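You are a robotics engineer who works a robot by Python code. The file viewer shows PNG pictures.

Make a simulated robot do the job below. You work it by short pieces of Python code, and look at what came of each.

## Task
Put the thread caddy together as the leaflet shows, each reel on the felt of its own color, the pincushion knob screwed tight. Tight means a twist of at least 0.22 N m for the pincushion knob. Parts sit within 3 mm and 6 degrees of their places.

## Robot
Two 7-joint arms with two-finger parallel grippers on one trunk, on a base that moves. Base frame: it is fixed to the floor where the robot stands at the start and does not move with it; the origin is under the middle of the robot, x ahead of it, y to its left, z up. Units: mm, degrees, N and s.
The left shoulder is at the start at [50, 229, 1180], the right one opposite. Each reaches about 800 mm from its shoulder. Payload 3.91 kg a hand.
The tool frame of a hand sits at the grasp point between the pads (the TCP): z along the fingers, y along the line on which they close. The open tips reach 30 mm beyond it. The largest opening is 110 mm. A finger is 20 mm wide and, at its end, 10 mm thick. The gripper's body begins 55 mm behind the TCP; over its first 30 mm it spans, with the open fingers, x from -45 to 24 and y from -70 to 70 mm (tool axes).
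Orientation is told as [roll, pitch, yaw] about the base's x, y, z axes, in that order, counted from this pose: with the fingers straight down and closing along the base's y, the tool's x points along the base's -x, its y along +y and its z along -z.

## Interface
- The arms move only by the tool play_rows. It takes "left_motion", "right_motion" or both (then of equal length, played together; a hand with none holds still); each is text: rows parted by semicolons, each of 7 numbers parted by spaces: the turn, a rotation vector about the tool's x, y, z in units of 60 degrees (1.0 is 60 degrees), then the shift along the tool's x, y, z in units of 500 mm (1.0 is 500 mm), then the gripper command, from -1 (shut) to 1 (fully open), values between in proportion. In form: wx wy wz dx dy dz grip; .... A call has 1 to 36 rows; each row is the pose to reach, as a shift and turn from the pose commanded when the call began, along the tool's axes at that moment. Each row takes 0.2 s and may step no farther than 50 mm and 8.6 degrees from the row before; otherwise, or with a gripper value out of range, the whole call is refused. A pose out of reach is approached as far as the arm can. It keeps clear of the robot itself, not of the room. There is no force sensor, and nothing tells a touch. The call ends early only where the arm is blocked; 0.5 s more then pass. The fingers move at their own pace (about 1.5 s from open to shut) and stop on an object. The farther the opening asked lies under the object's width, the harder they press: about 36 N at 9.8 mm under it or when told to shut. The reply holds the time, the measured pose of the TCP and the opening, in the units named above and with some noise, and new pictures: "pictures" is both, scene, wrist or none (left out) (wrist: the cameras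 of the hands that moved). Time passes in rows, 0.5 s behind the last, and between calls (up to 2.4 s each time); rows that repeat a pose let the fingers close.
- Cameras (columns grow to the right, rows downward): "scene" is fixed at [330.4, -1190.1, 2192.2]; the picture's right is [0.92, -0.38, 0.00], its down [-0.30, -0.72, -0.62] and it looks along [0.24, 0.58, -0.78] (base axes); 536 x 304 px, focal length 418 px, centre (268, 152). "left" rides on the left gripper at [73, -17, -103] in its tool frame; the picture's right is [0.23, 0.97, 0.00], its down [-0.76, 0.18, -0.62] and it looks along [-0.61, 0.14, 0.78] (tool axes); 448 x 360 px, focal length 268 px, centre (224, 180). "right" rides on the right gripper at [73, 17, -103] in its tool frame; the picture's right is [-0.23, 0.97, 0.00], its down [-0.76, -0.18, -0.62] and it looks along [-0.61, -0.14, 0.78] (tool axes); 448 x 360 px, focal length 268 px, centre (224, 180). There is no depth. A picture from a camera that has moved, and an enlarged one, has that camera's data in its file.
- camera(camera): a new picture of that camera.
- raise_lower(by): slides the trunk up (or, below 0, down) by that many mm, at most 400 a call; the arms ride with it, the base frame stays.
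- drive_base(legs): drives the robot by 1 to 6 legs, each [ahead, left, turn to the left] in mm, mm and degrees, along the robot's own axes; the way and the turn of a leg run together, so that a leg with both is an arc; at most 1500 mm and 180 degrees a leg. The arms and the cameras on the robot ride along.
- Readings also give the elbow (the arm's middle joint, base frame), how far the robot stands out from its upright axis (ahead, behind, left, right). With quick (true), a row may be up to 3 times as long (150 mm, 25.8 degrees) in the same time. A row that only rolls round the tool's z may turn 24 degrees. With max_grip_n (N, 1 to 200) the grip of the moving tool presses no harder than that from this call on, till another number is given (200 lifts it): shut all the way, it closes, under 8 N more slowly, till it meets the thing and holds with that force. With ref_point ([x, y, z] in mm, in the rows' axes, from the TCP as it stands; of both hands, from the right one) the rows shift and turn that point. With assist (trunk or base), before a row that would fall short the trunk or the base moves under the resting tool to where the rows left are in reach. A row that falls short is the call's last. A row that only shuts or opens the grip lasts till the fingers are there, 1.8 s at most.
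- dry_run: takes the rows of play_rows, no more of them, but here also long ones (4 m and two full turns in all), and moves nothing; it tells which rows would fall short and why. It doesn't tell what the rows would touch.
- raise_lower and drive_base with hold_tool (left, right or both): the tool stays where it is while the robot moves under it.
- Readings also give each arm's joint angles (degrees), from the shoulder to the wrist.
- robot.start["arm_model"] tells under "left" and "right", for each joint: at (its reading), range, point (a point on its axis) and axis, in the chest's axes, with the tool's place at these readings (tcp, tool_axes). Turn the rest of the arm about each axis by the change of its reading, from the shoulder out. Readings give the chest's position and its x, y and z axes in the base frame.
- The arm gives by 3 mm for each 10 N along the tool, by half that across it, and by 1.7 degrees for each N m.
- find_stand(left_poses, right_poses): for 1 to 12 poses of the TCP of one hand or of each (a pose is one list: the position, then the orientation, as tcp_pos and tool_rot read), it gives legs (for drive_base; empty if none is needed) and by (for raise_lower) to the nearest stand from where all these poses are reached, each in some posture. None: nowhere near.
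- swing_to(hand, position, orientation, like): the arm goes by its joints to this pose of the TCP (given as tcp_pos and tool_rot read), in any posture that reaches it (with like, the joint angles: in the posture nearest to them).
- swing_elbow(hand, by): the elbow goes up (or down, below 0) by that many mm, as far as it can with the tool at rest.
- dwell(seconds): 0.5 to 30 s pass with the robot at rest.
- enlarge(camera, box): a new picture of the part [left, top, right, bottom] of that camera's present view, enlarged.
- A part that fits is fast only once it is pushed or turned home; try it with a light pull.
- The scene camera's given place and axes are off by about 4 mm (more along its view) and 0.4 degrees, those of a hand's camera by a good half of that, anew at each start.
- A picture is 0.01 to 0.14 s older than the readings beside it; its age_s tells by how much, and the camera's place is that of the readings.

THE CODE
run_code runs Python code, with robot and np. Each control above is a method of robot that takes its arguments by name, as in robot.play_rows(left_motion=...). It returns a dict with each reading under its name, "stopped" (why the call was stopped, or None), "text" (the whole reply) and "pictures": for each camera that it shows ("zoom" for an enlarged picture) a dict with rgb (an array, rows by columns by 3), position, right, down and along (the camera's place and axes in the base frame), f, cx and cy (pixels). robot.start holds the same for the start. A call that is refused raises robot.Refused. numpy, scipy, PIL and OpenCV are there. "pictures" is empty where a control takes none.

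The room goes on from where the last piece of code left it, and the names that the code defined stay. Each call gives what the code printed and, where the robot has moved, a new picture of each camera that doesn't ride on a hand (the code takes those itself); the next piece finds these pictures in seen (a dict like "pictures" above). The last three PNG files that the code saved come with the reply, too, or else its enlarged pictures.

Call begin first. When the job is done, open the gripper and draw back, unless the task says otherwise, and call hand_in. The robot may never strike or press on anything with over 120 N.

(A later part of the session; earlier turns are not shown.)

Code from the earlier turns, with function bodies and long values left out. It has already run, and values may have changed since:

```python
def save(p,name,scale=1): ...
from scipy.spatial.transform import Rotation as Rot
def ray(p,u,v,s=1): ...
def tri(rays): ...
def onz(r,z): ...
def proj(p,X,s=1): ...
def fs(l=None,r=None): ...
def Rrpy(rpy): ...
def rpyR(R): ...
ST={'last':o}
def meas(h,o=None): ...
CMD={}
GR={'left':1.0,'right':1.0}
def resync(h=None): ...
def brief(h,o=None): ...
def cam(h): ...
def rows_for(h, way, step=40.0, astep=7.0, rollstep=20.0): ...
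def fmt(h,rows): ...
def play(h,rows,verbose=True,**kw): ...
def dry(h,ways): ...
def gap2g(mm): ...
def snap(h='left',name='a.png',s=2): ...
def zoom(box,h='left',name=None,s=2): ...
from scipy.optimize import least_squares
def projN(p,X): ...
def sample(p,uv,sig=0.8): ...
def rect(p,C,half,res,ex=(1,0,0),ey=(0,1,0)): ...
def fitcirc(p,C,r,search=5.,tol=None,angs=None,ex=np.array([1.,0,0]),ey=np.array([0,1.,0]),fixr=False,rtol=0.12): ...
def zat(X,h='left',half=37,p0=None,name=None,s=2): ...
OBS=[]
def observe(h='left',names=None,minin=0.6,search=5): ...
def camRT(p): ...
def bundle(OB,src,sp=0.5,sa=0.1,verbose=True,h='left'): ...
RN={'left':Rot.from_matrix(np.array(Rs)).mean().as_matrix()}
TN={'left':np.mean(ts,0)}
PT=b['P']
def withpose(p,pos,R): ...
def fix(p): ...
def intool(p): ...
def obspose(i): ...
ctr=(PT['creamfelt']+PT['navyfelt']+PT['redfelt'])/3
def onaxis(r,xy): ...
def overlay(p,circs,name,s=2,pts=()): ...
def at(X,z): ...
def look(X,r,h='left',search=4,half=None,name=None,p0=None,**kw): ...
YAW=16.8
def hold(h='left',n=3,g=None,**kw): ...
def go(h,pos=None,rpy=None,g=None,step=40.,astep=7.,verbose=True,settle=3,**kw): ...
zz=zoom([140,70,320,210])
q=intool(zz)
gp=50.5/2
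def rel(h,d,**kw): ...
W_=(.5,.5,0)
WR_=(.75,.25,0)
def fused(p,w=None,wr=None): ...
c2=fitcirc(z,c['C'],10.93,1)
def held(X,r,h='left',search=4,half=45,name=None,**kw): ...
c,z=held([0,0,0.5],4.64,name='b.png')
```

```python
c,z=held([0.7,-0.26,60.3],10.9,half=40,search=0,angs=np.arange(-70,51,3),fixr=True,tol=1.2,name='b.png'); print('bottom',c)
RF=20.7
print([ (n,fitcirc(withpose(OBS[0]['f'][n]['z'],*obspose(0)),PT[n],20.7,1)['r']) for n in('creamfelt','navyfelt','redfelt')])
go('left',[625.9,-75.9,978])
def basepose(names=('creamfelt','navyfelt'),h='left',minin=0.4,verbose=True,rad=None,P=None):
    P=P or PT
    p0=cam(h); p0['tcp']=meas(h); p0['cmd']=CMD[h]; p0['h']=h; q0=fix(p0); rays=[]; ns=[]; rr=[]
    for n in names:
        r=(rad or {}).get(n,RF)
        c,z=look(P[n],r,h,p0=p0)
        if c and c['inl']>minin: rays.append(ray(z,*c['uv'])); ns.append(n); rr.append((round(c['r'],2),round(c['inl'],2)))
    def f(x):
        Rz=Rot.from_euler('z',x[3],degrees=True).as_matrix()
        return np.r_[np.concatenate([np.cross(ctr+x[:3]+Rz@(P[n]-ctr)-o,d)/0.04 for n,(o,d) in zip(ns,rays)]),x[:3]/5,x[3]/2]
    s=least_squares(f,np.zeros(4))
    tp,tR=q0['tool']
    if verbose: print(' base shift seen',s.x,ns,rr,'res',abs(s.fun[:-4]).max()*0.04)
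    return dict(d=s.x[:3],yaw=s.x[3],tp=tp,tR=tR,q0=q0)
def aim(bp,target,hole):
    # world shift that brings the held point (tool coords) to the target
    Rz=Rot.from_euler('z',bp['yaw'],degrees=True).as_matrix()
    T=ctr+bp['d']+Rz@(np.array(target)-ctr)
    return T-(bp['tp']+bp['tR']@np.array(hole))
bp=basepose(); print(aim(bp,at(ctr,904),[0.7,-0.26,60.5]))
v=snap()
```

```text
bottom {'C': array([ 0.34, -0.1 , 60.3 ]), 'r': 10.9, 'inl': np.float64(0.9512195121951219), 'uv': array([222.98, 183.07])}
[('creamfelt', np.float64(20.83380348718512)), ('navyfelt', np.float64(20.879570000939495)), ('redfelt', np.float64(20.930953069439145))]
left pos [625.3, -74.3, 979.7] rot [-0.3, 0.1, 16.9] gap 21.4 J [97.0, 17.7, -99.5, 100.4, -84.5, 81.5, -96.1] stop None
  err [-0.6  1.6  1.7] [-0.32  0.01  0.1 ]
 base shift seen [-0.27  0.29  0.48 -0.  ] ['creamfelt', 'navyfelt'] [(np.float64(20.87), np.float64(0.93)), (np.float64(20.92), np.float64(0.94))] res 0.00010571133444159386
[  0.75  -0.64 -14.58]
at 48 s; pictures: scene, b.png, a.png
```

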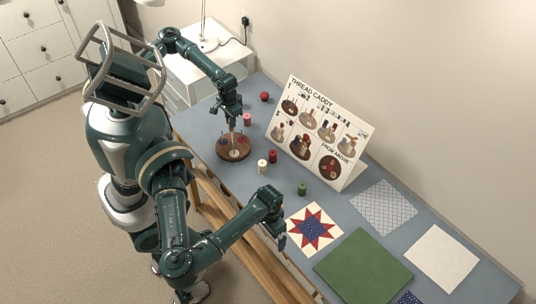

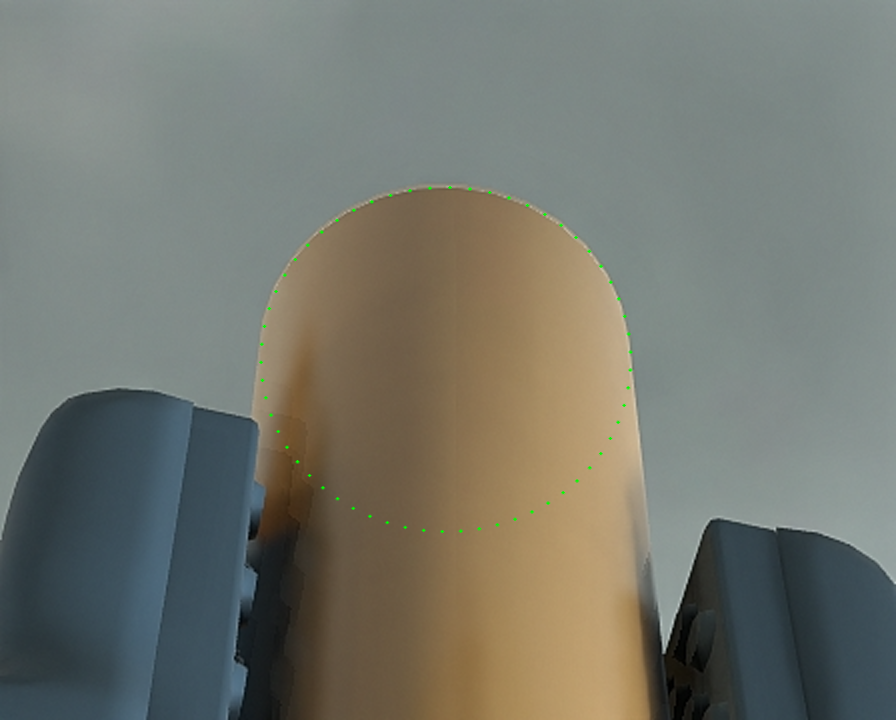

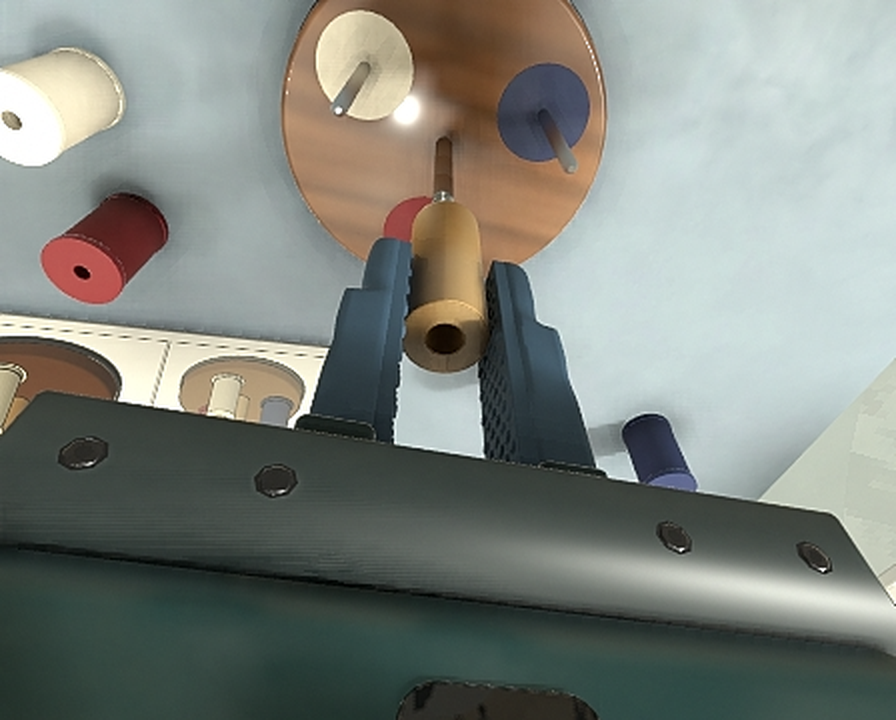

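```python
RF=20.9
hole=[0.5,-0.15,60.5]
d=aim(bp,at(ctr,904),hole); rel('left',[d[0],d[1],d[2]+2.5],step=8)
for i in range(3):
    bp=basepose(); d=aim(bp,at(ctr,904),hole); print(d)
    if np.hypot(*d[:2])<0.3: break
    rel('left',[d[0],d[1],0],verbose=False)
zz=zoom([150,20,300,200],name='a.png')
```

```text
left pos [624.3, -72.9, 966.4] rot [-0.2, 0.1, 16.9] gap 21.4 J [95.9, 17.6, -100.4, 100.4, -85.9, 80.4, -95.9] stop None
  err [-2.19  3.81  0.48] [-0.22  0.04  0.1 ]
 base shift seen [-0.53  0.09 -0.5  -0.01] ['creamfelt', 'navyfelt'] [(np.float64(20.8), np.float64(0.92)), (np.float64(20.85), np.float64(0.94))] res 7.848380594843718e-05
[ 1.2  -1.29 -2.27]
 base shift seen [-0.23  0.07 -0.03 -0.03] ['creamfelt', 'navyfelt'] [(np.float64(20.84), np.float64(0.92)), (np.float64(20.88), np.float64(0.96))] res 1.464606798862178e-05
[-0.33  0.44 -2.1 ]
 base shift seen [-0.23  0.04 -0.08 -0.05] ['creamfelt', 'navyfelt'] [(np.float64(20.84), np.float64(0.92)), (np.float64(20.89), np.float64(0.96))] res 2.1268703505938902e-05
[-0.33  0.31 -2.2 ]
at 52 s; pictures: scene, a.png
```

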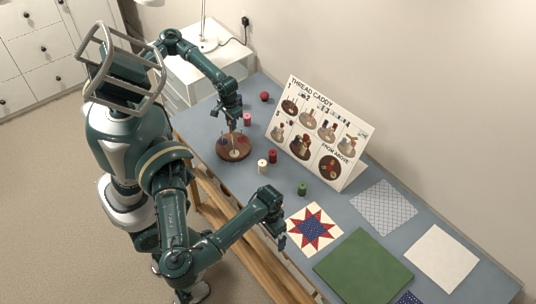

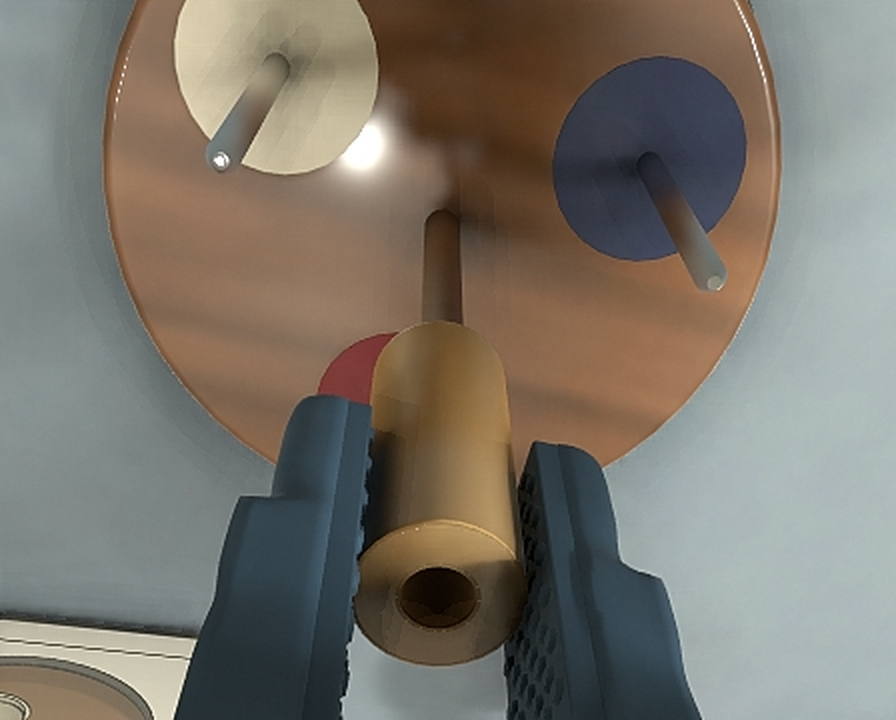

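```python
for dz in (3,3,4):
    rel('left',[0,0,-dz],step=2,verbose=False)
    bp=basepose(); d=aim(bp,at(ctr,904),hole); c,z=held([0.7,-0.26,0.5],4.64); print('aim',d,'held',c['C'],c['r'],ST['last']['left_tool_rot'])
zz=zoom([150,20,300,200],name='a.png')
```

```text
base shift seen [ 0.3   1.19  0.54 -0.09] ['creamfelt', 'navyfelt'] [(np.float64(20.9), np.float64(0.92)), (np.float64(20.94), np.float64(0.96))] res 0.00010355198499212293
aim [-0.52  0.86  0.01] held [ 0.71 -0.21  0.5 ] 4.641236196440682 [-0.1, 0.1, 16.9]
 base shift seen [-0.8   0.27 -0.5  -0.01] ['creamfelt', 'navyfelt'] [(np.float64(20.8), np.float64(0.92)), (np.float64(20.84), np.float64(0.96))] res 7.962980543929632e-05
aim [-0.15  0.81  3.96] held [ 0.71 -0.22  0.5 ] 4.639813037193547 [-0.2, 0.1, 16.9]
 base shift seen [ 0.49 -0.27 -0.15 -0.12] ['creamfelt', 'navyfelt'] [(np.float64(20.82), np.float64(0.92)), (np.float64(20.87), np.float64(0.96))] res 6.385893426497091e-05
aim [-0.53  0.8   7.46] held [ 0.71 -0.21  0.5 ] 4.6395339448830315 [0.0, 0.2, 17.0]
at 55 s; pictures: scene, a.png
```

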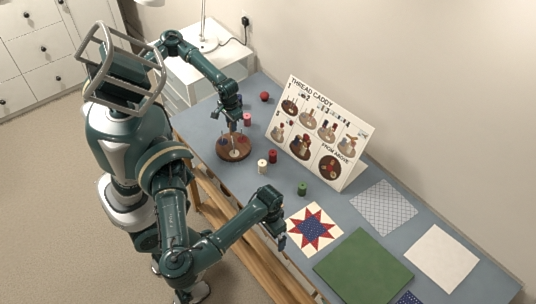

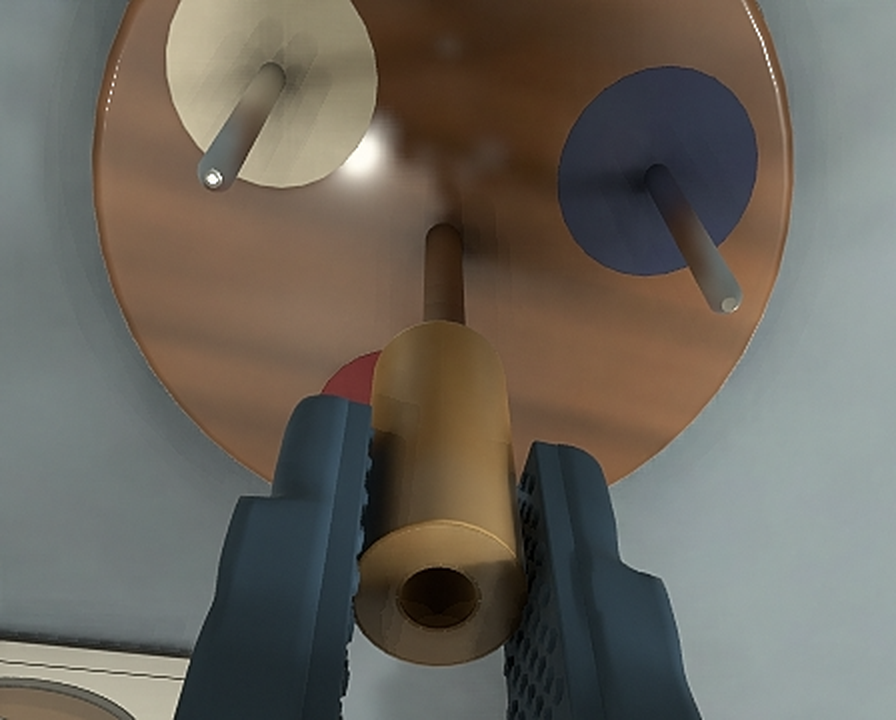

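```python
for dz in (10,15,15,15,12):
    rel('left',[0.7*d[0],0.7*d[1],-dz],step=4,verbose=False)
    bp=basepose(minin=0.3); d=aim(bp,at(ctr,904),hole); c,z=held([0.7,-0.26,0.5],4.64); print('aim',d,'held',c['C'],c['r'],ST['last']['left_tool_rot'],ST['last']['left_tcp_pos'])
    if np.hypot(*d[:2])>2 or abs(c['r']-4.64)>0.06: break
v=snap()
```

```text
!! stopped/short: None err [2.44 0.09 6.58]
time_s: 56.4
left_tcp_pos: [629.1, -76.6, 952.5]
left_tool_rot: [-0.1, -0.1, 17.0]
left_finger_gap: 21.1
left_joint angles: [95.4, 16.6, -102.3, 99.4, -86.6, 78.5, -95.9]
left_elbow: [495.3, 188.1, 1202.8]
right_tcp_pos: [571.5, -610.4, 1020.8]
right_tool_rot: [0.0, -0.1, 14.9]
right_finger_gap: 109.9
right_joint angles: [84.0, 117.7, -79.4, 125.1, -84.7, 92.7, -172.3]
right_elbow: [287.3, -708.6, 1193.5]
left joints allow a turn about the tool's z of: [70.0, -270.0]
trunk travel left (down, up): [-400.0, 103.0]
robot x, y, heading: [229.4, -192.8, 14.7]
stands out: [458.0, 295.0, 356.0, 570.0
left pos [629.1, -76.6, 952.5] rot [-0.1, -0.1, 17.0] gap 21.1 J [95.4, 16.6, -102.3, 99.4, -86.6, 78.5, -95.9] stop None
 base shift seen [ 1.12 -0.2  -0.48 -0.06] ['creamfelt', 'navyfelt'] [(np.float64(20.8), np.float64(0.92)), (np.float64(20.84), np.float64(0.96))] res 0.00011512336870111994
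aim [-0.76  0.87 11.55] held [ 0.5  -0.24  0.5 ] 4.641742100991316 [-0.1, -0.1, 17.0] [629.1, -76.6, 952.5]
 base shift seen [ 0.35 -0.19 -0.46 -0.05] ['creamfelt', 'navyfelt'] [(np.float64(20.81), np.float64(0.88)), (np.float64(20.86), np.float64(0.94))] res 8.129613324570073e-05
aim [ 0.21 -0.06 32.66] held [3.88 3.55 0.5 ] 5.038555270576907 [-0.2, -0.1, 17.0] [626.3, -75.5, 932.0]
at 58 s; pictures: scene, a.png
```

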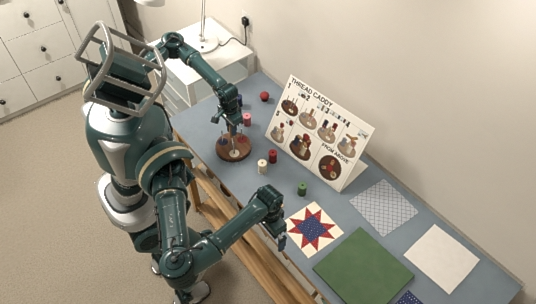

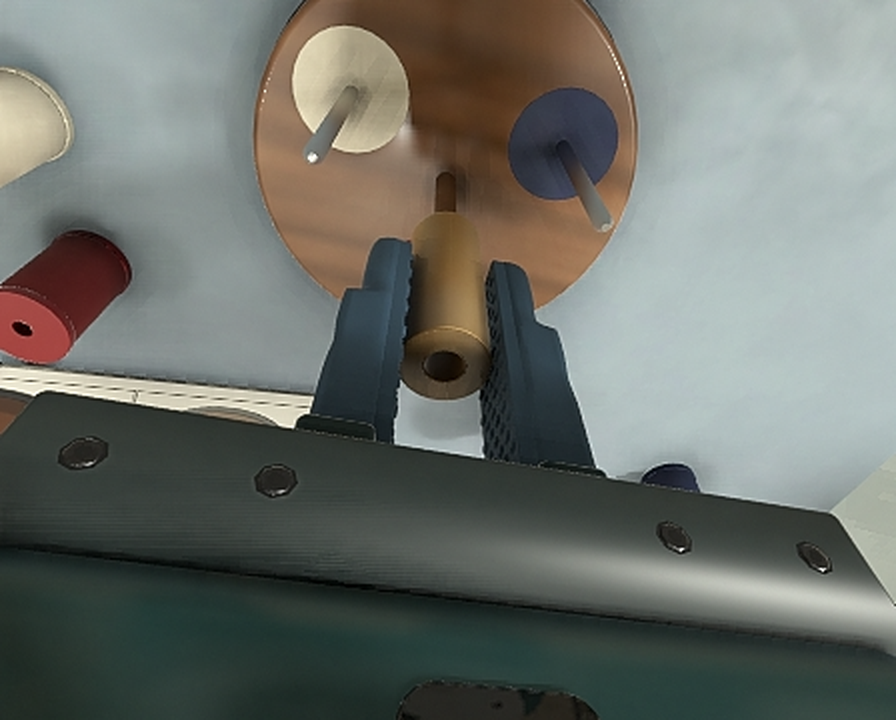

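```python
def ranged(z,X,r,search=3,**kw):
    # fit a circle of known radius: gives its 3D centre from the apparent size
    X=np.array(X,float); o=np.array(z['position'])
    for i in range(3):
        c=fitcirc(z,X,r,search if i==0 else 0.6,**kw)
        if c is None: return None
        X=o+(c['C']-o)*r/c['r']
    c['X']=X; return c
brief('left'); print(CMD['left'][0])
zz=intool(zoom([180,90,270,215],name='a.png',s=2.5))
u=ray(intool(v),444,366,2); X=onz(u,-8); print(X)
c=ranged(zz,X,4.64); print(c)
print(ranged(zz,X,10.93))
cb=fitcirc(zz,c['X']+[0,0,59.8],10.9,0,angs=np.arange(-70,51,3),fixr=True,tol=1.5); print(cb)
overlay(zz,[(c['X'],4.64),(cb['C'],10.9)],'b.png',2.5)
```

```text
left pos [626.3, -75.5, 932.0] rot [-0.2, -0.1, 17.0] gap 21.2 J [93.4, 16.6, -103.9, 99.4, -88.8, 76.6, -95.5] stop None
[626.13 -76.09 930.92]
[-0.75 -0.15 -8.  ]
{'C': array([-0.63, -0.04, -8.38]), 'r': np.float64(4.640275922926519), 'inl': np.float64(0.7666666666666667), 'uv': array([216.12, 268.87]), 'X': array([-0.62, -0.05, -8.38])}
{'C': array([-1.39,  0.09, -7.19]), 'r': np.float64(10.928489871989253), 'inl': np.float64(0.4888888888888889), 'uv': array([215.85, 267.97]), 'X': array([-1.4 ,  0.09, -7.18])}
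{'C': array([ 0.52, -0.24, 51.42]), 'r': 10.9, 'inl': np.float64(0.7560975609756098), 'uv': array([217.2 ,  93.21])}
at 58 s; pictures: a.png, b.png
```

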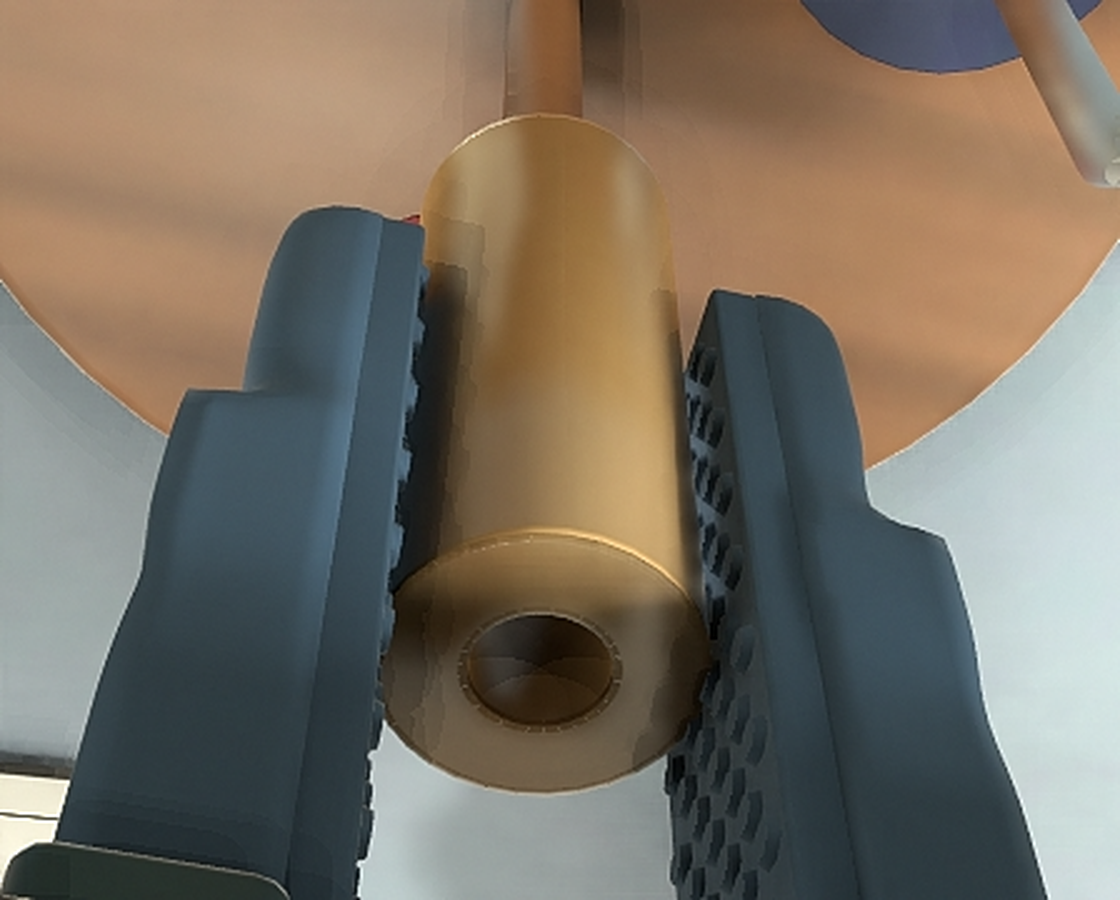

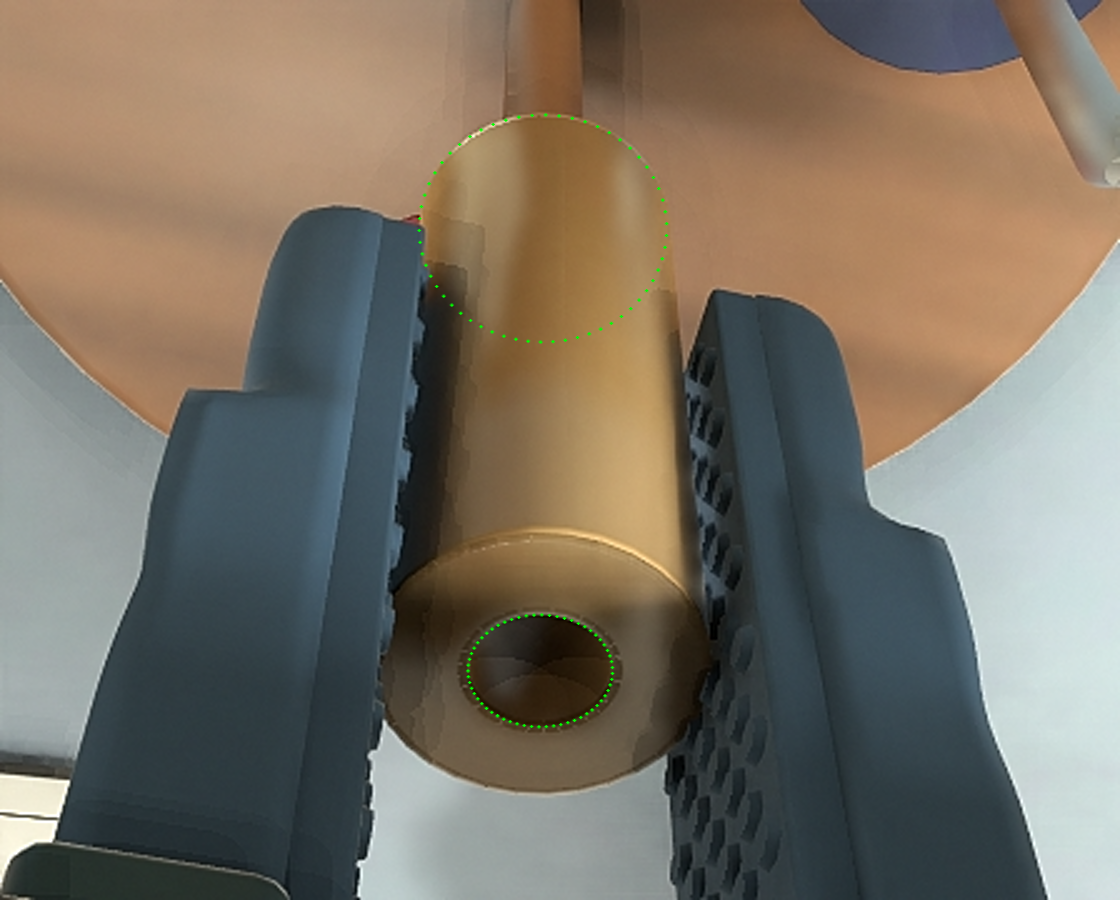

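```python
hold(n=3,max_grip_n=12,verbose=False)
top=c['X'].copy(); hole=[0.2,-0.2,51.5]
def insert(target,hole,depth,top,rtop,step=5,names=('creamfelt','navyfelt'),h='left',gain=0.8,maxn=40,**kw):
    bp=basepose(names,minin=0.3,verbose=False,**kw); d=aim(bp,target,hole)
    off0=CMD[h][0][2]+d[2]
    for i in range(maxn):
        left=depth-d[2]
        if left<0.4: return True
        dz=min(step,left)
        rel(h,[gain*d[0],gain*d[1],-dz],step=2.5,verbose=False,settle=2)
        bp=basepose(names,minin=0.3,verbose=False,**kw); d=aim(bp,target,hole)
        c,z=held(top,rtop,search=2); lag=off0-(CMD[h][0][2]+d[2])
        print('aim',d,'lag %.1f'%lag,'held',c['C']-top,'%.2f'%c['r'],'base',bp['d'],'%.1f'%bp['yaw'],'gap',ST['last'][h+'_finger_gap'])
        if lag>3 or np.linalg.norm(c['C']-top)>1.2 or np.hypot(*d[:2])>2.5: return False
ok=insert(at(ctr,904),hole,78.5,top,4.64); print(ok)
v=snap()
```

```text
aim [ 0.05  0.29 29.32] lag -0.6 held [-0.19 -0.08  0.  ] 4.96 base [ 0.31  0.04 -0.21] -0.0 gap 21.3
aim [-0.42  0.51 34.22] lag -0.5 held [-0.2  -0.03  0.  ] 4.97 base [-0.48 -0.35  0.32] -0.0 gap 21.3
aim [ 0.08  0.22 39.31] lag -0.6 held [-0.2   0.04  0.  ] 4.97 base [ 0.22  0.58 -0.09] -0.1 gap 21.3
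aim [-0.2  -0.6  42.71] lag 1.0 held [-0.16  0.15  0.  ] 4.99 base [0.45 0.88 0.46] 0.0 gap 21.3
aim [-0.37 -0.51 48.09] lag 0.6 held [-0.15  0.16  0.  ] 4.98 base [-0.23  0.02 -0.09] -0.0 gap 21.3
aim [-0.35  0.2  53.4 ] lag 0.3 held [-0.18  0.13  0.  ] 4.97 base [ 0.47  0.71 -0.8 ] 0.0 gap 21.3
aim [-0.19  0.47 58.93] lag -0.2 held [ 0.2  -0.01  0.  ] 4.71 base [1.01 0.44 0.3 ] 0.0 gap 21.3
aim [ 0.39 -0.11 62.78] lag 0.9 held [-1.42 -0.31  0.  ] 4.04 base [ 0.5   0.84 -0.03] -0.0 gap 21.3
False
at 68 s; pictures: scene, a.png
```

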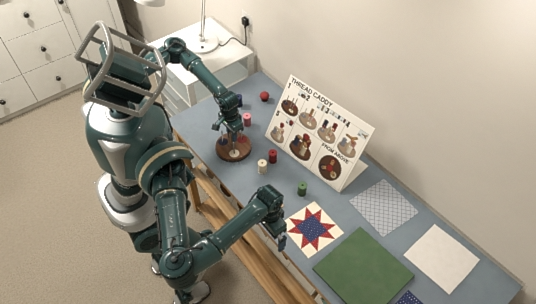

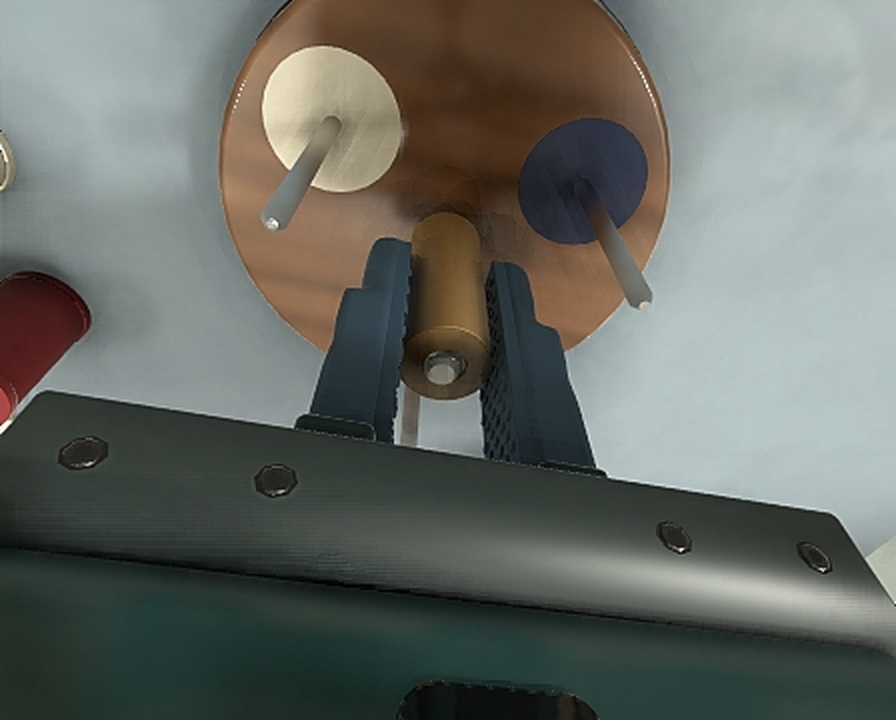

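```python
c,z=held(top,10.93,search=2); top2=c['C']; print(c)
ok=insert(at(ctr,904),hole,79.3,top2,10.93,step=4,maxn=6); print(ok)
v=snap(); zz=zoom([170,70,280,215],name='b.png')
```

```text
{'C': array([-0.31, -0.02, -8.38]), 'r': np.float64(10.863603447554382), 'inl': np.float64(0.7111111111111111), 'uv': array([226.36, 176.82])}
aim [ 0.4  -0.25 68.  ] lag -1.2 held [-0.01  0.    0.  ] 10.88 base [-0.38  0.19 -0.96] -0.1 gap 21.3
aim [ 0.26  0.27 71.61] lag -0.8 held [-0.01  0.01  0.  ] 10.88 base [ 0.24  0.46 -0.35] -0.1 gap 21.3
aim [ 0.27  0.28 75.73] lag -1.0 held [-0.01  0.    0.  ] 10.88 base [0.01 0.02 0.29] -0.1 gap 21.3
aim [ 0.26  0.29 79.54] lag -1.2 held [-0.   -0.01  0.  ] 10.88 base [ 0.49 -0.42  0.27] 0.0 gap 21.3
True
at 71 s; pictures: scene, a.png, b.png
```

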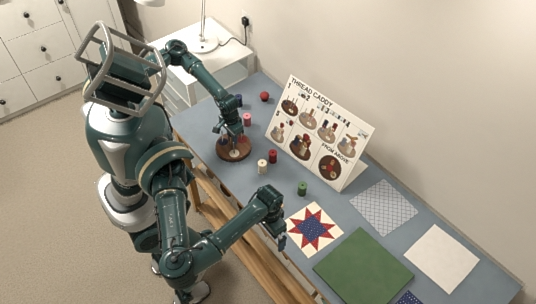

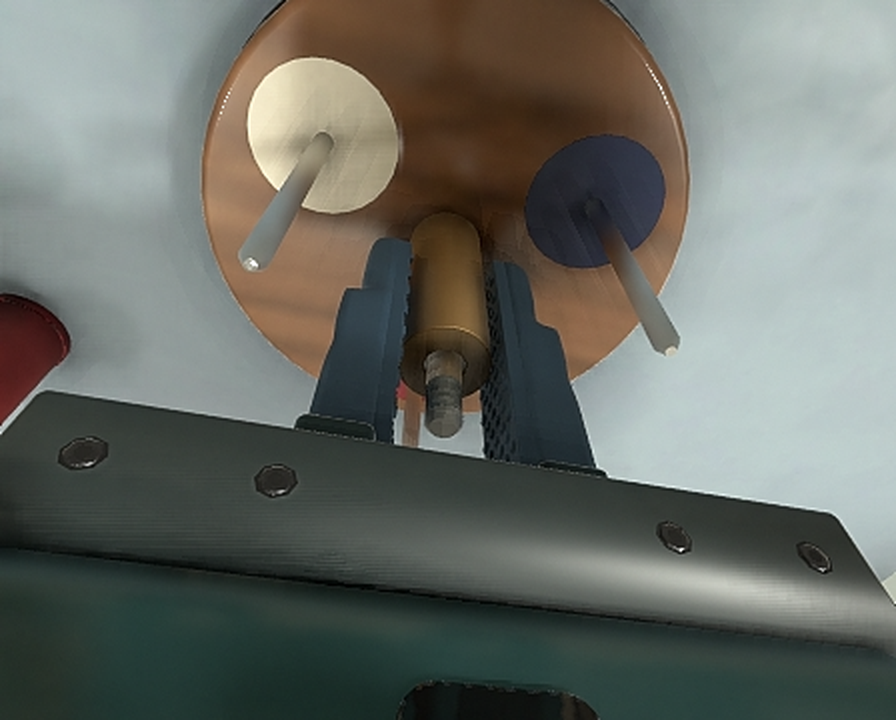

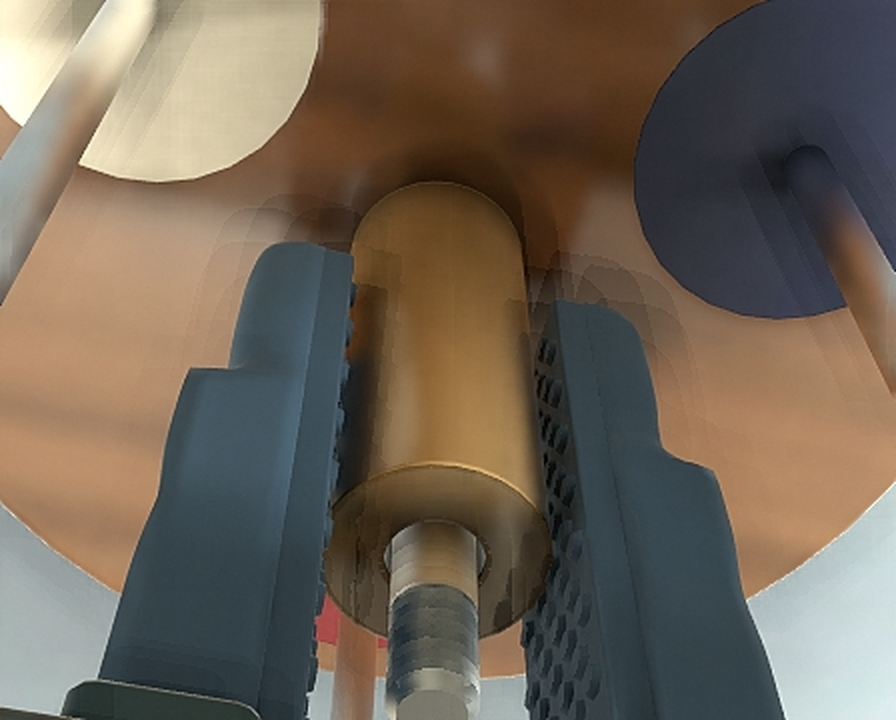

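```python
hold(n=4,g=gap2g(32))
c,z=held(top2,10.93,search=2); print(c['C']-top2,c['r'])
bp=basepose(minin=0.3)
rel('left',[0,0,45],step=12); rel('left',[0,0,50],step=25)
bp=basepose()
c,z=look(at(ctr,884.7),10.93); print(c); 
v=snap()
dry('left',[([735,160,970],[0,0,YAW]),([735,160,850],[0,0,YAW])])
```

```text
left pos [625.4, -76.8, 876.9] rot [-0.2, 0.0, 16.9] gap 32.3 J [87.8, 15.2, -107.6, 96.6, -94.4, 72.0, -95.4] stop None
  err [-0.85 -1.19  1.55] [-0.19 -0.06  0.1 ]
[ 0.54 -0.33  0.  ] 10.891840359835433
 base shift seen [ 0.46 -0.38  0.29  0.  ] ['creamfelt', 'navyfelt'] [(np.float64(20.9), np.float64(0.94)), (np.float64(20.94), np.float64(0.94))] res 3.994211824398519e-05
left pos [624.6, -76.4, 920.3] rot [-0.2, 0.0, 17.0] gap 32.3 J [92.0, 16.2, -104.2, 99.1, -90.3, 76.0, -95.1] stop None
  err [-1.65 -0.79 -0.05] [-0.19 -0.06  0.2 ]
left pos [624.5, -76.3, 971.3] rot [-0.2, 0.0, 17.0] gap 32.3 J [96.5, 17.3, -100.2, 100.6, -85.3, 80.6, -95.4] stop None
  err [-1.75 -0.69  0.95] [-0.19 -0.06  0.2 ]
 base shift seen [-0.75  0.6  -0.22 -0.02] ['creamfelt', 'navyfelt'] [(np.float64(20.82), np.float64(0.9)), (np.float64(20.88), np.float64(0.94))] res 5.048385121586563e-05
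{'C': array([624.62, -75.74, 884.7 ]), 'r': np.float64(10.921361196819186), 'inl': np.float64(0.6222222222222222), 'uv': array([229.92, 171.54])}
every row is in reach
at 75 s; pictures: scene, a.png
```

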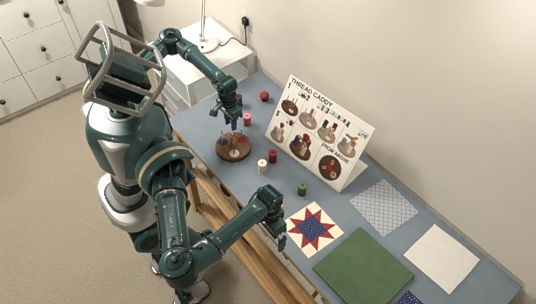

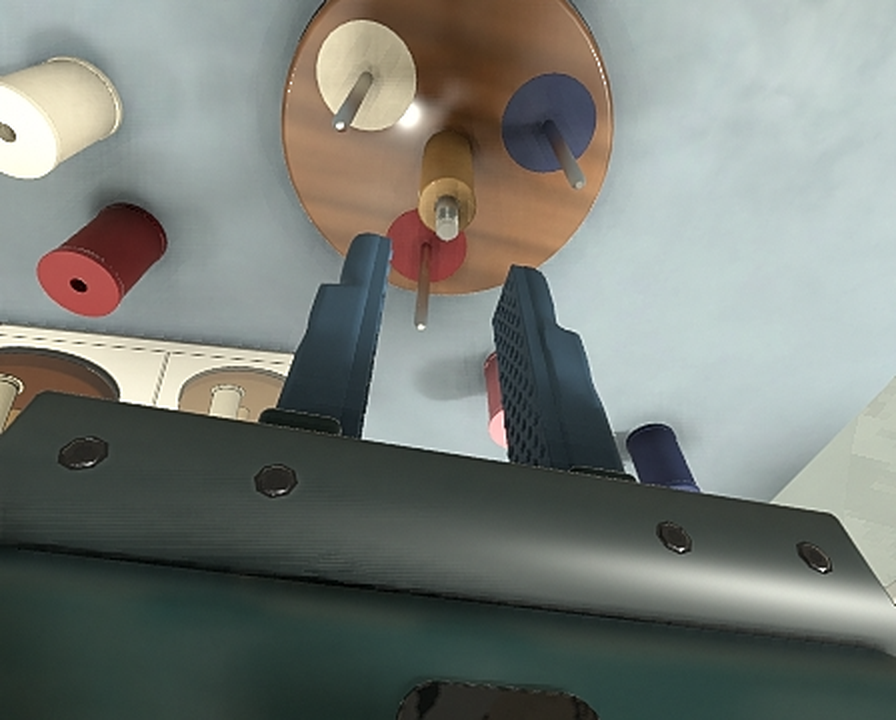

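```python
go('left',[720,150,980],[0,0,0],g=gap2g(62))
go('left',[733,160,925])
v=snap()
c,z=look([735,161,856.5],3.77,search=7,name='b.png'); print(c); print(fitcirc(z,c['C'],17.9,1))
```

```text
left pos [720.9, 148.6, 981.1] rot [0.1, 0.2, 0.2] gap 62.3 J [94.3, 33.2, -99.8, 74.0, -84.5, 84.2, -154.2] stop None
  err [ 0.9 -1.4  1.1] [0.1 0.2 0.2]
left pos [732.8, 159.3, 924.8] rot [0.1, 0.2, 0.2] gap 62.3 J [88.6, 30.5, -100.8, 67.0, -86.7, 79.2, -158.1] stop None
  err [-0.2 -0.7 -0.2] [0.1 0.2 0.2]
{'C': array([735.93, 162.77, 856.5 ]), 'r': np.float64(3.7646379332188475), 'inl': np.float64(1.0), 'uv': array([234.38, 190.25])}
{'C': array([735.88, 162.74, 856.5 ]), 'r': np.float64(17.854305923170617), 'inl': np.float64(0.8444444444444444), 'uv': array([234.29, 189.77])}
at 78 s; pictures: scene, a.png, b.png
```

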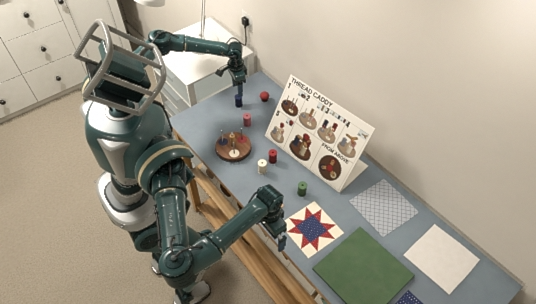

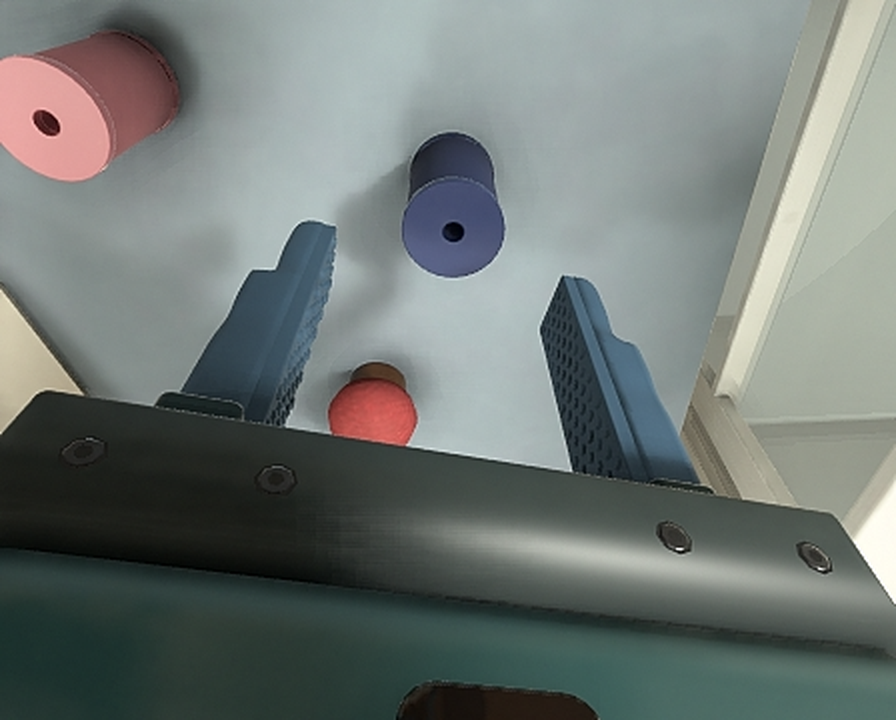

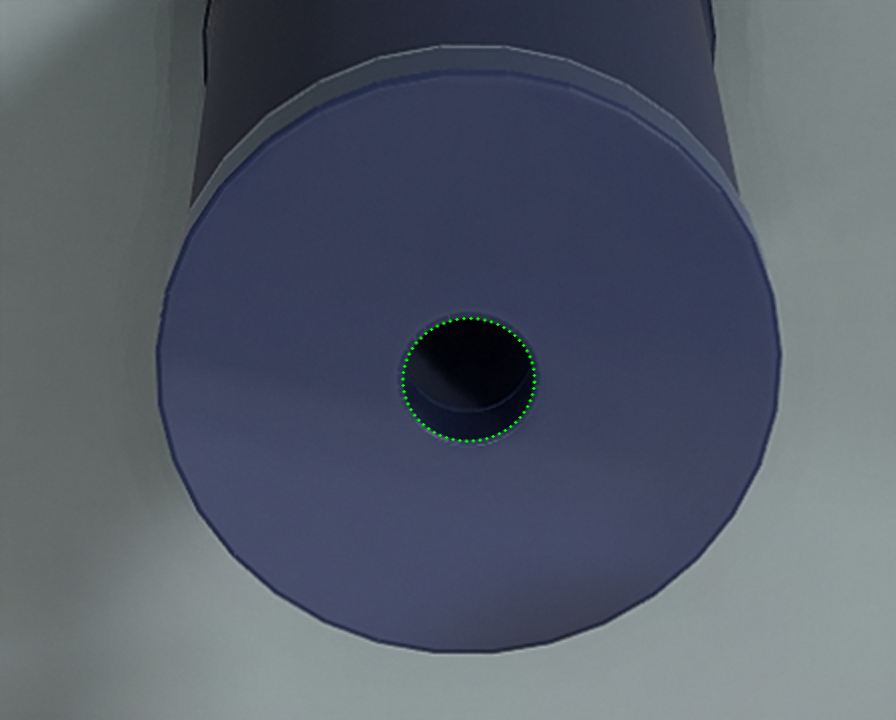

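```python
def approach(X,r,ztcp,h='left',tol=0.6):
    # X: top centre of a standing part; come down so the TCP is at ztcp over its axis
    c,z=look(X,r,h); d=c['C']-z['tool'][0]
    rel(h,[d[0],d[1],0],verbose=False,settle=0)
    rel(h,[0,0,ztcp-z['tool'][0][2]],step=15)
    for i in range(3):
        c,z=look(c['C'],r,h); d=c['C']-z['tool'][0]; print('offset',d,c['r'],c['inl'])
        if np.hypot(*d[:2])<tol: break
        rel(h,[d[0],d[1],0],verbose=False)
    return z['tool'][1].T@d
t0=approach(c['C'],3.77,850)
hold(n=1,g=-1,max_grip_n=15); hold(n=3)
c,z=held(t0,3.77); print(c['C'],c['r'])
rel('left',[0,0,25],step=8,settle=0); rel('left',[0,0,100],step=25)
def reelpose(t0,name='b.png'):
    zz=intool(zoom([170,80,280,225]))
    c=ranged(zz,t0,3.77); top=c['X']; print('top',top,c['inl'])
    cb=fitcirc(zz,top+[0,0,55.7],17.9,0,angs=np.arange(-65,41,3),fixr=True,tol=2); print('bottom',cb['C'],cb['inl'])
    overlay(zz,[(top,3.77),(top,17.9),(cb['C'],17.9)],name,2.5)
    return top,cb['C']
top,bot=reelpose(t0)
```

```text
left pos [736.0, 163.1, 851.0] rot [0.1, 0.2, 0.2] gap 62.3 J [81.0, 27.6, -102.0, 60.6, -89.2, 72.3, -160.8] stop None
  err [ 0.76 -0.44  0.79] [0.1 0.2 0.2]
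offset [0.48 0.11 5.59] 3.722866846041056 1.0
left pos [736.0, 163.1, 851.2] rot [0.1, 0.2, 0.2] gap 35.3 J [81.0, 27.6, -102.0, 60.6, -89.2, 72.3, -160.8] stop None
  err [ 0.76 -0.44  0.99] [0.1 0.2 0.2]
left pos [736.0, 163.1, 851.2] rot [0.1, 0.2, 0.2] gap 35.3 J [81.0, 27.6, -102.0, 60.6, -89.2, 72.3, -160.8] stop None
  err [ 0.76 -0.44  0.99] [0.1 0.2 0.2]
[-0.22 -0.33 -5.59] 3.714805212140195
left pos [736.3, 162.2, 874.5] rot [0.1, 0.2, 0.2] gap 35.3 J [83.3, 28.6, -101.4, 62.5, -88.6, 74.5, -160.1] stop None
  err [ 1.06 -1.34 -0.71] [0.1 0.2 0.2]
left pos [735.4, 164.6, 974.1] rot [0.1, 0.2, 0.2] gap 35.3 J [94.3, 31.2, -100.7, 67.5, -83.4, 83.8, -158.9] stop None
  err [ 0.16  1.06 -1.11] [0.1 0.2 0.2]
top [-1.6  -0.   -3.81] 0.9444444444444444
bottom [-1.47 -0.13 51.89] 1.0
at 86 s; pictures: scene, b.png
```

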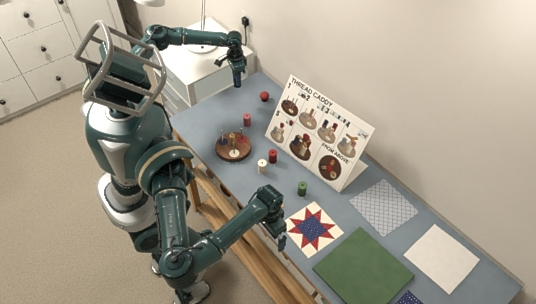

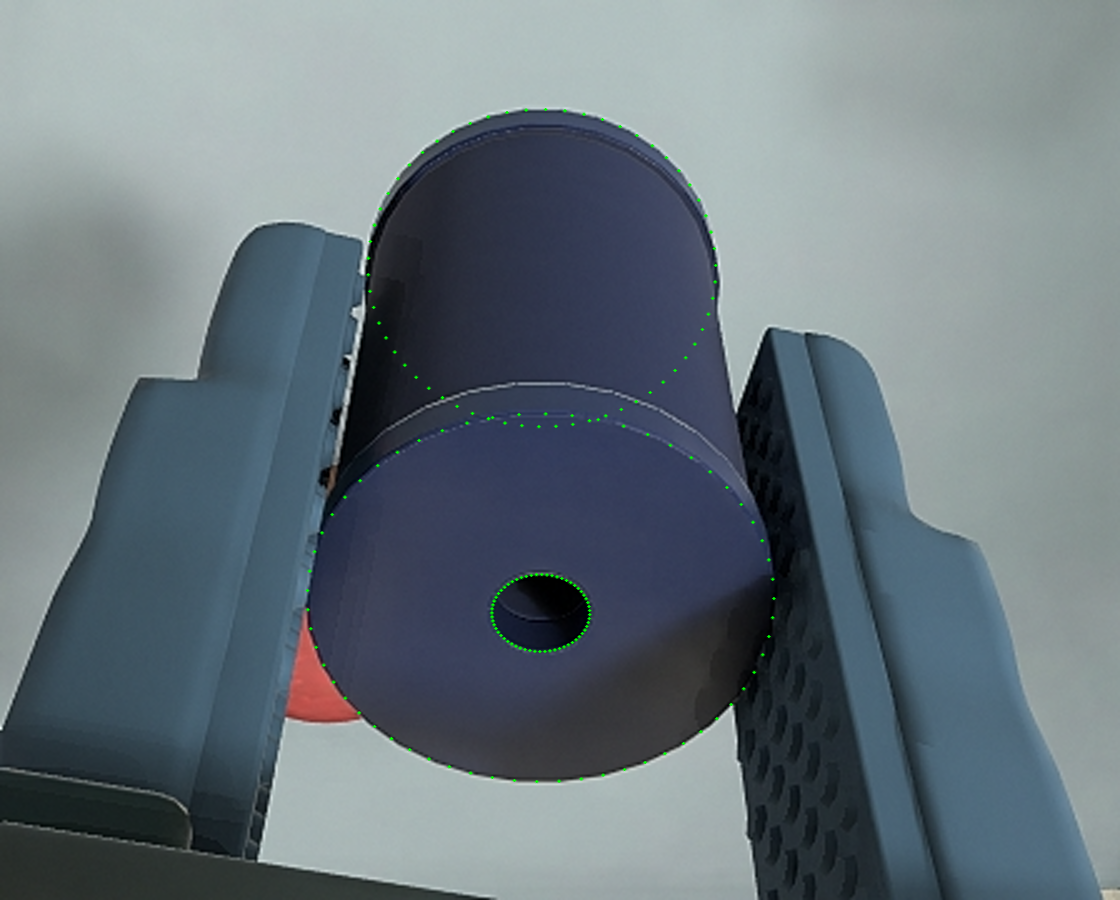

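```python
top=np.array([-0.95,-0.15,-4.6]); hole=np.array([-1.05,-0.2,51.2])
tgt=at(PT['navyfelt'],896)
go('left',[591,-43.6,972],[0,0,-20],step=30)
bp=basepose(); d=aim(bp,tgt,hole); print(d)
v=snap()
```

```text
left pos [591.3, -45.0, 970.7] rot [0.0, -0.2, -19.8] gap 35.3 J [95.9, 25.2, -99.9, 110.5, -87.7, 81.1, -129.9] stop None
  err [ 0.3 -1.4 -1.3] [-0.07 -0.19  0.2 ]
 base shift seen [-0.38  0.24  0.62  0.01] ['creamfelt', 'navyfelt'] [(np.float64(20.87), np.float64(0.94)), (np.float64(20.91), np.float64(0.93))] res 0.0001492645418430527
[ -1.21   2.44 -23.49]
at 89 s; pictures: scene, a.png
```

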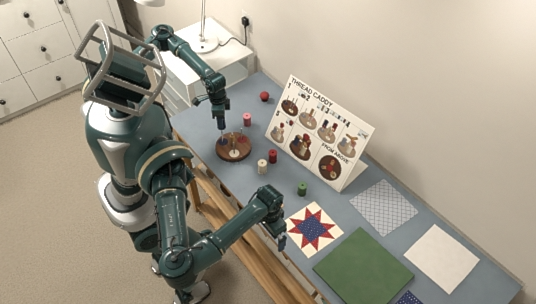

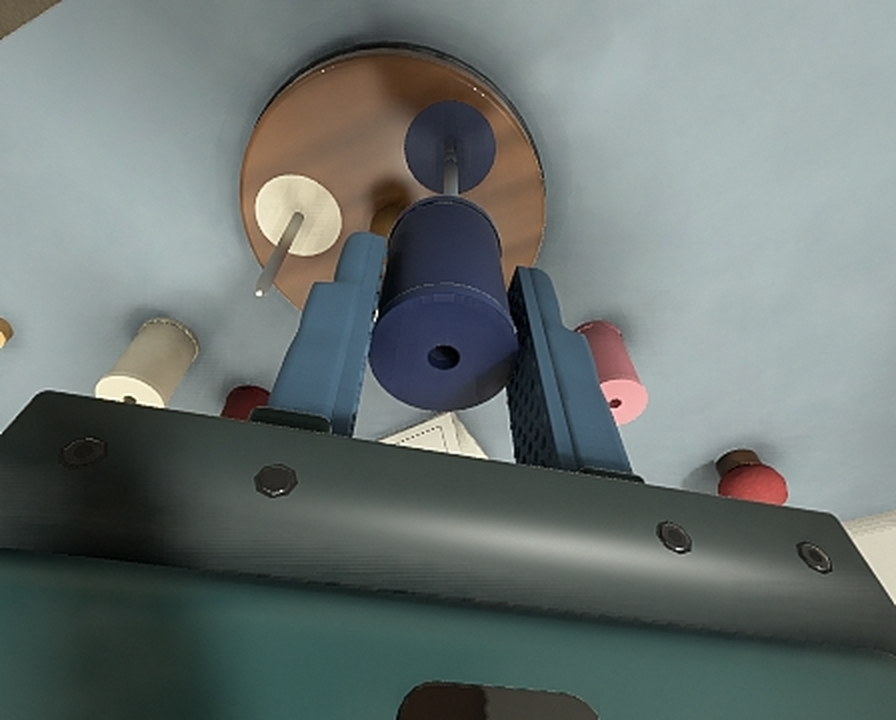

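```python
RAD={'creamfelt':20.84,'navyfelt':20.88,'redfelt':20.93}
def basepose(names=('creamfelt','navyfelt'),h='left',minin=0.3,verbose=True,syaw=0.5,sxyz=1.5):
    p0=cam(h); p0['tcp']=meas(h); p0['cmd']=CMD[h]; p0['h']=h; q0=fix(p0); rays=[]; ns=[]; rr=[]; rng=[]
    for n in names:
        r=RAD[n]
        c,z=look(PT[n],r,h,p0=p0,search=3,rtol=0.03)
        if c and c['inl']>minin and abs(c['r']/r-1)<0.02:
            o,dd=ray(z,*c['uv']); rays.append((o,dd)); ns.append(n); rr.append((round(float(c['r']),2),round(float(c['inl']),2)))
            rng.append(np.linalg.norm(c['C']-o)*r/c['r'])
    def f(x):
        Rz=Rot.from_euler('z',x[3],degrees=True).as_matrix(); e=[]
        for n,(o,d),g,(_,inl) in zip(ns,rays,rng,rr):
            X=ctr+x[:3]+Rz@(PT[n]-ctr)-o
            e+=list(np.cross(X,d)/(0.04 if inl>0.6 else 0.15)); e.append((X@d-g)/(0.6 if inl>0.6 else 2.5))
        return np.r_[e,x[:3]/sxyz,x[3]/syaw]
    s=least_squares(f,np.zeros(4)); tp,tR=q0['tool']
    if verbose: print(' base shift seen',s.x,ns,rr)
    return dict(d=s.x[:3],yaw=s.x[3],tp=tp,tR=tR,q0=q0,ns=ns)
def align(tgt,hole,above=3,names=('creamfelt','navyfelt'),tol=0.45):
    bp=basepose(names); d=aim(bp,tgt,hole); rel('left',[d[0],d[1],d[2]+above],step=6,verbose=False)
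    for i in range(4):
        bp=basepose(names); d=aim(bp,tgt,hole); print(d)
        if np.hypot(*d[:2])<tol: break
        rel('left',[0.8*d[0],0.8*d[1],0],verbose=False)
align(tgt,hole)
c,z=held(top,17.9,search=2,half=55); top2=c['C']; print(c)
ok=insert(tgt,hole,20,top2,17.9,step=3.5,maxn=8); print(ok)
v=snap()
```

```text
base shift seen [-0.35  0.23  0.53 -0.  ] ['creamfelt', 'navyfelt'] [(20.88, 0.94), (20.91, 0.93)]
 base shift seen [-0.85  0.26 -0.28 -0.03] ['creamfelt', 'navyfelt'] [(20.8, 0.96), (20.84, 0.78)]
[ 1.22 -1.65 -4.29]
 base shift seen [-0.3  -0.73  0.29 -0.06] ['creamfelt', 'navyfelt'] [(20.86, 0.96), (20.89, 0.78)]
[ 0.02 -0.31 -4.11]
{'C': array([-0.96, -0.15, -4.6 ]), 'r': np.float64(17.840530428118043), 'inl': np.float64(0.6444444444444445), 'uv': array([223.65, 179.28])}
aim [ 1.15 -0.57 -1.47] lag 0.9 held [-0.06 -0.02  0.  ] 17.81 base [0.36 0.61 0.22] 0.1 gap 35.3
aim [-0.76  0.24  2.52] lag 0.4 held [-0.08 -0.03  0.  ] 17.79 base [ 0.61  0.54 -0.21] -0.0 gap 35.3
aim [-0.72  0.33  6.38] lag 0.0 held [-0.09  0.    0.  ] 17.78 base [-0.03  0.4   0.18] 0.1 gap 35.3
aim [-0.33  0.38  9.5 ] lag 0.4 held [-0.08  0.    0.  ] 17.78 base [-0.86  0.77 -0.25] -0.1 gap 35.3
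aim [-0.26 -0.89 13.92] lag -0.5 held [-0.09 -0.    0.  ] 17.78 base [-0.46 -0.06 -0.25] -0.0 gap 35.3
aim [ 0.11  0.14 17.63] lag -0.7 held [-0.08  0.    0.  ] 17.77 base [-0.17  0.72 -1.3 ] 0.1 gap 35.3
aim [ 0.15  0.11 19.81] lag -0.5 held [-0.09  0.    0.  ] 17.77 base [ 0.52 -0.11 -0.09] -0.0 gap 35.3
True
at 97 s; pictures: scene, a.png
```

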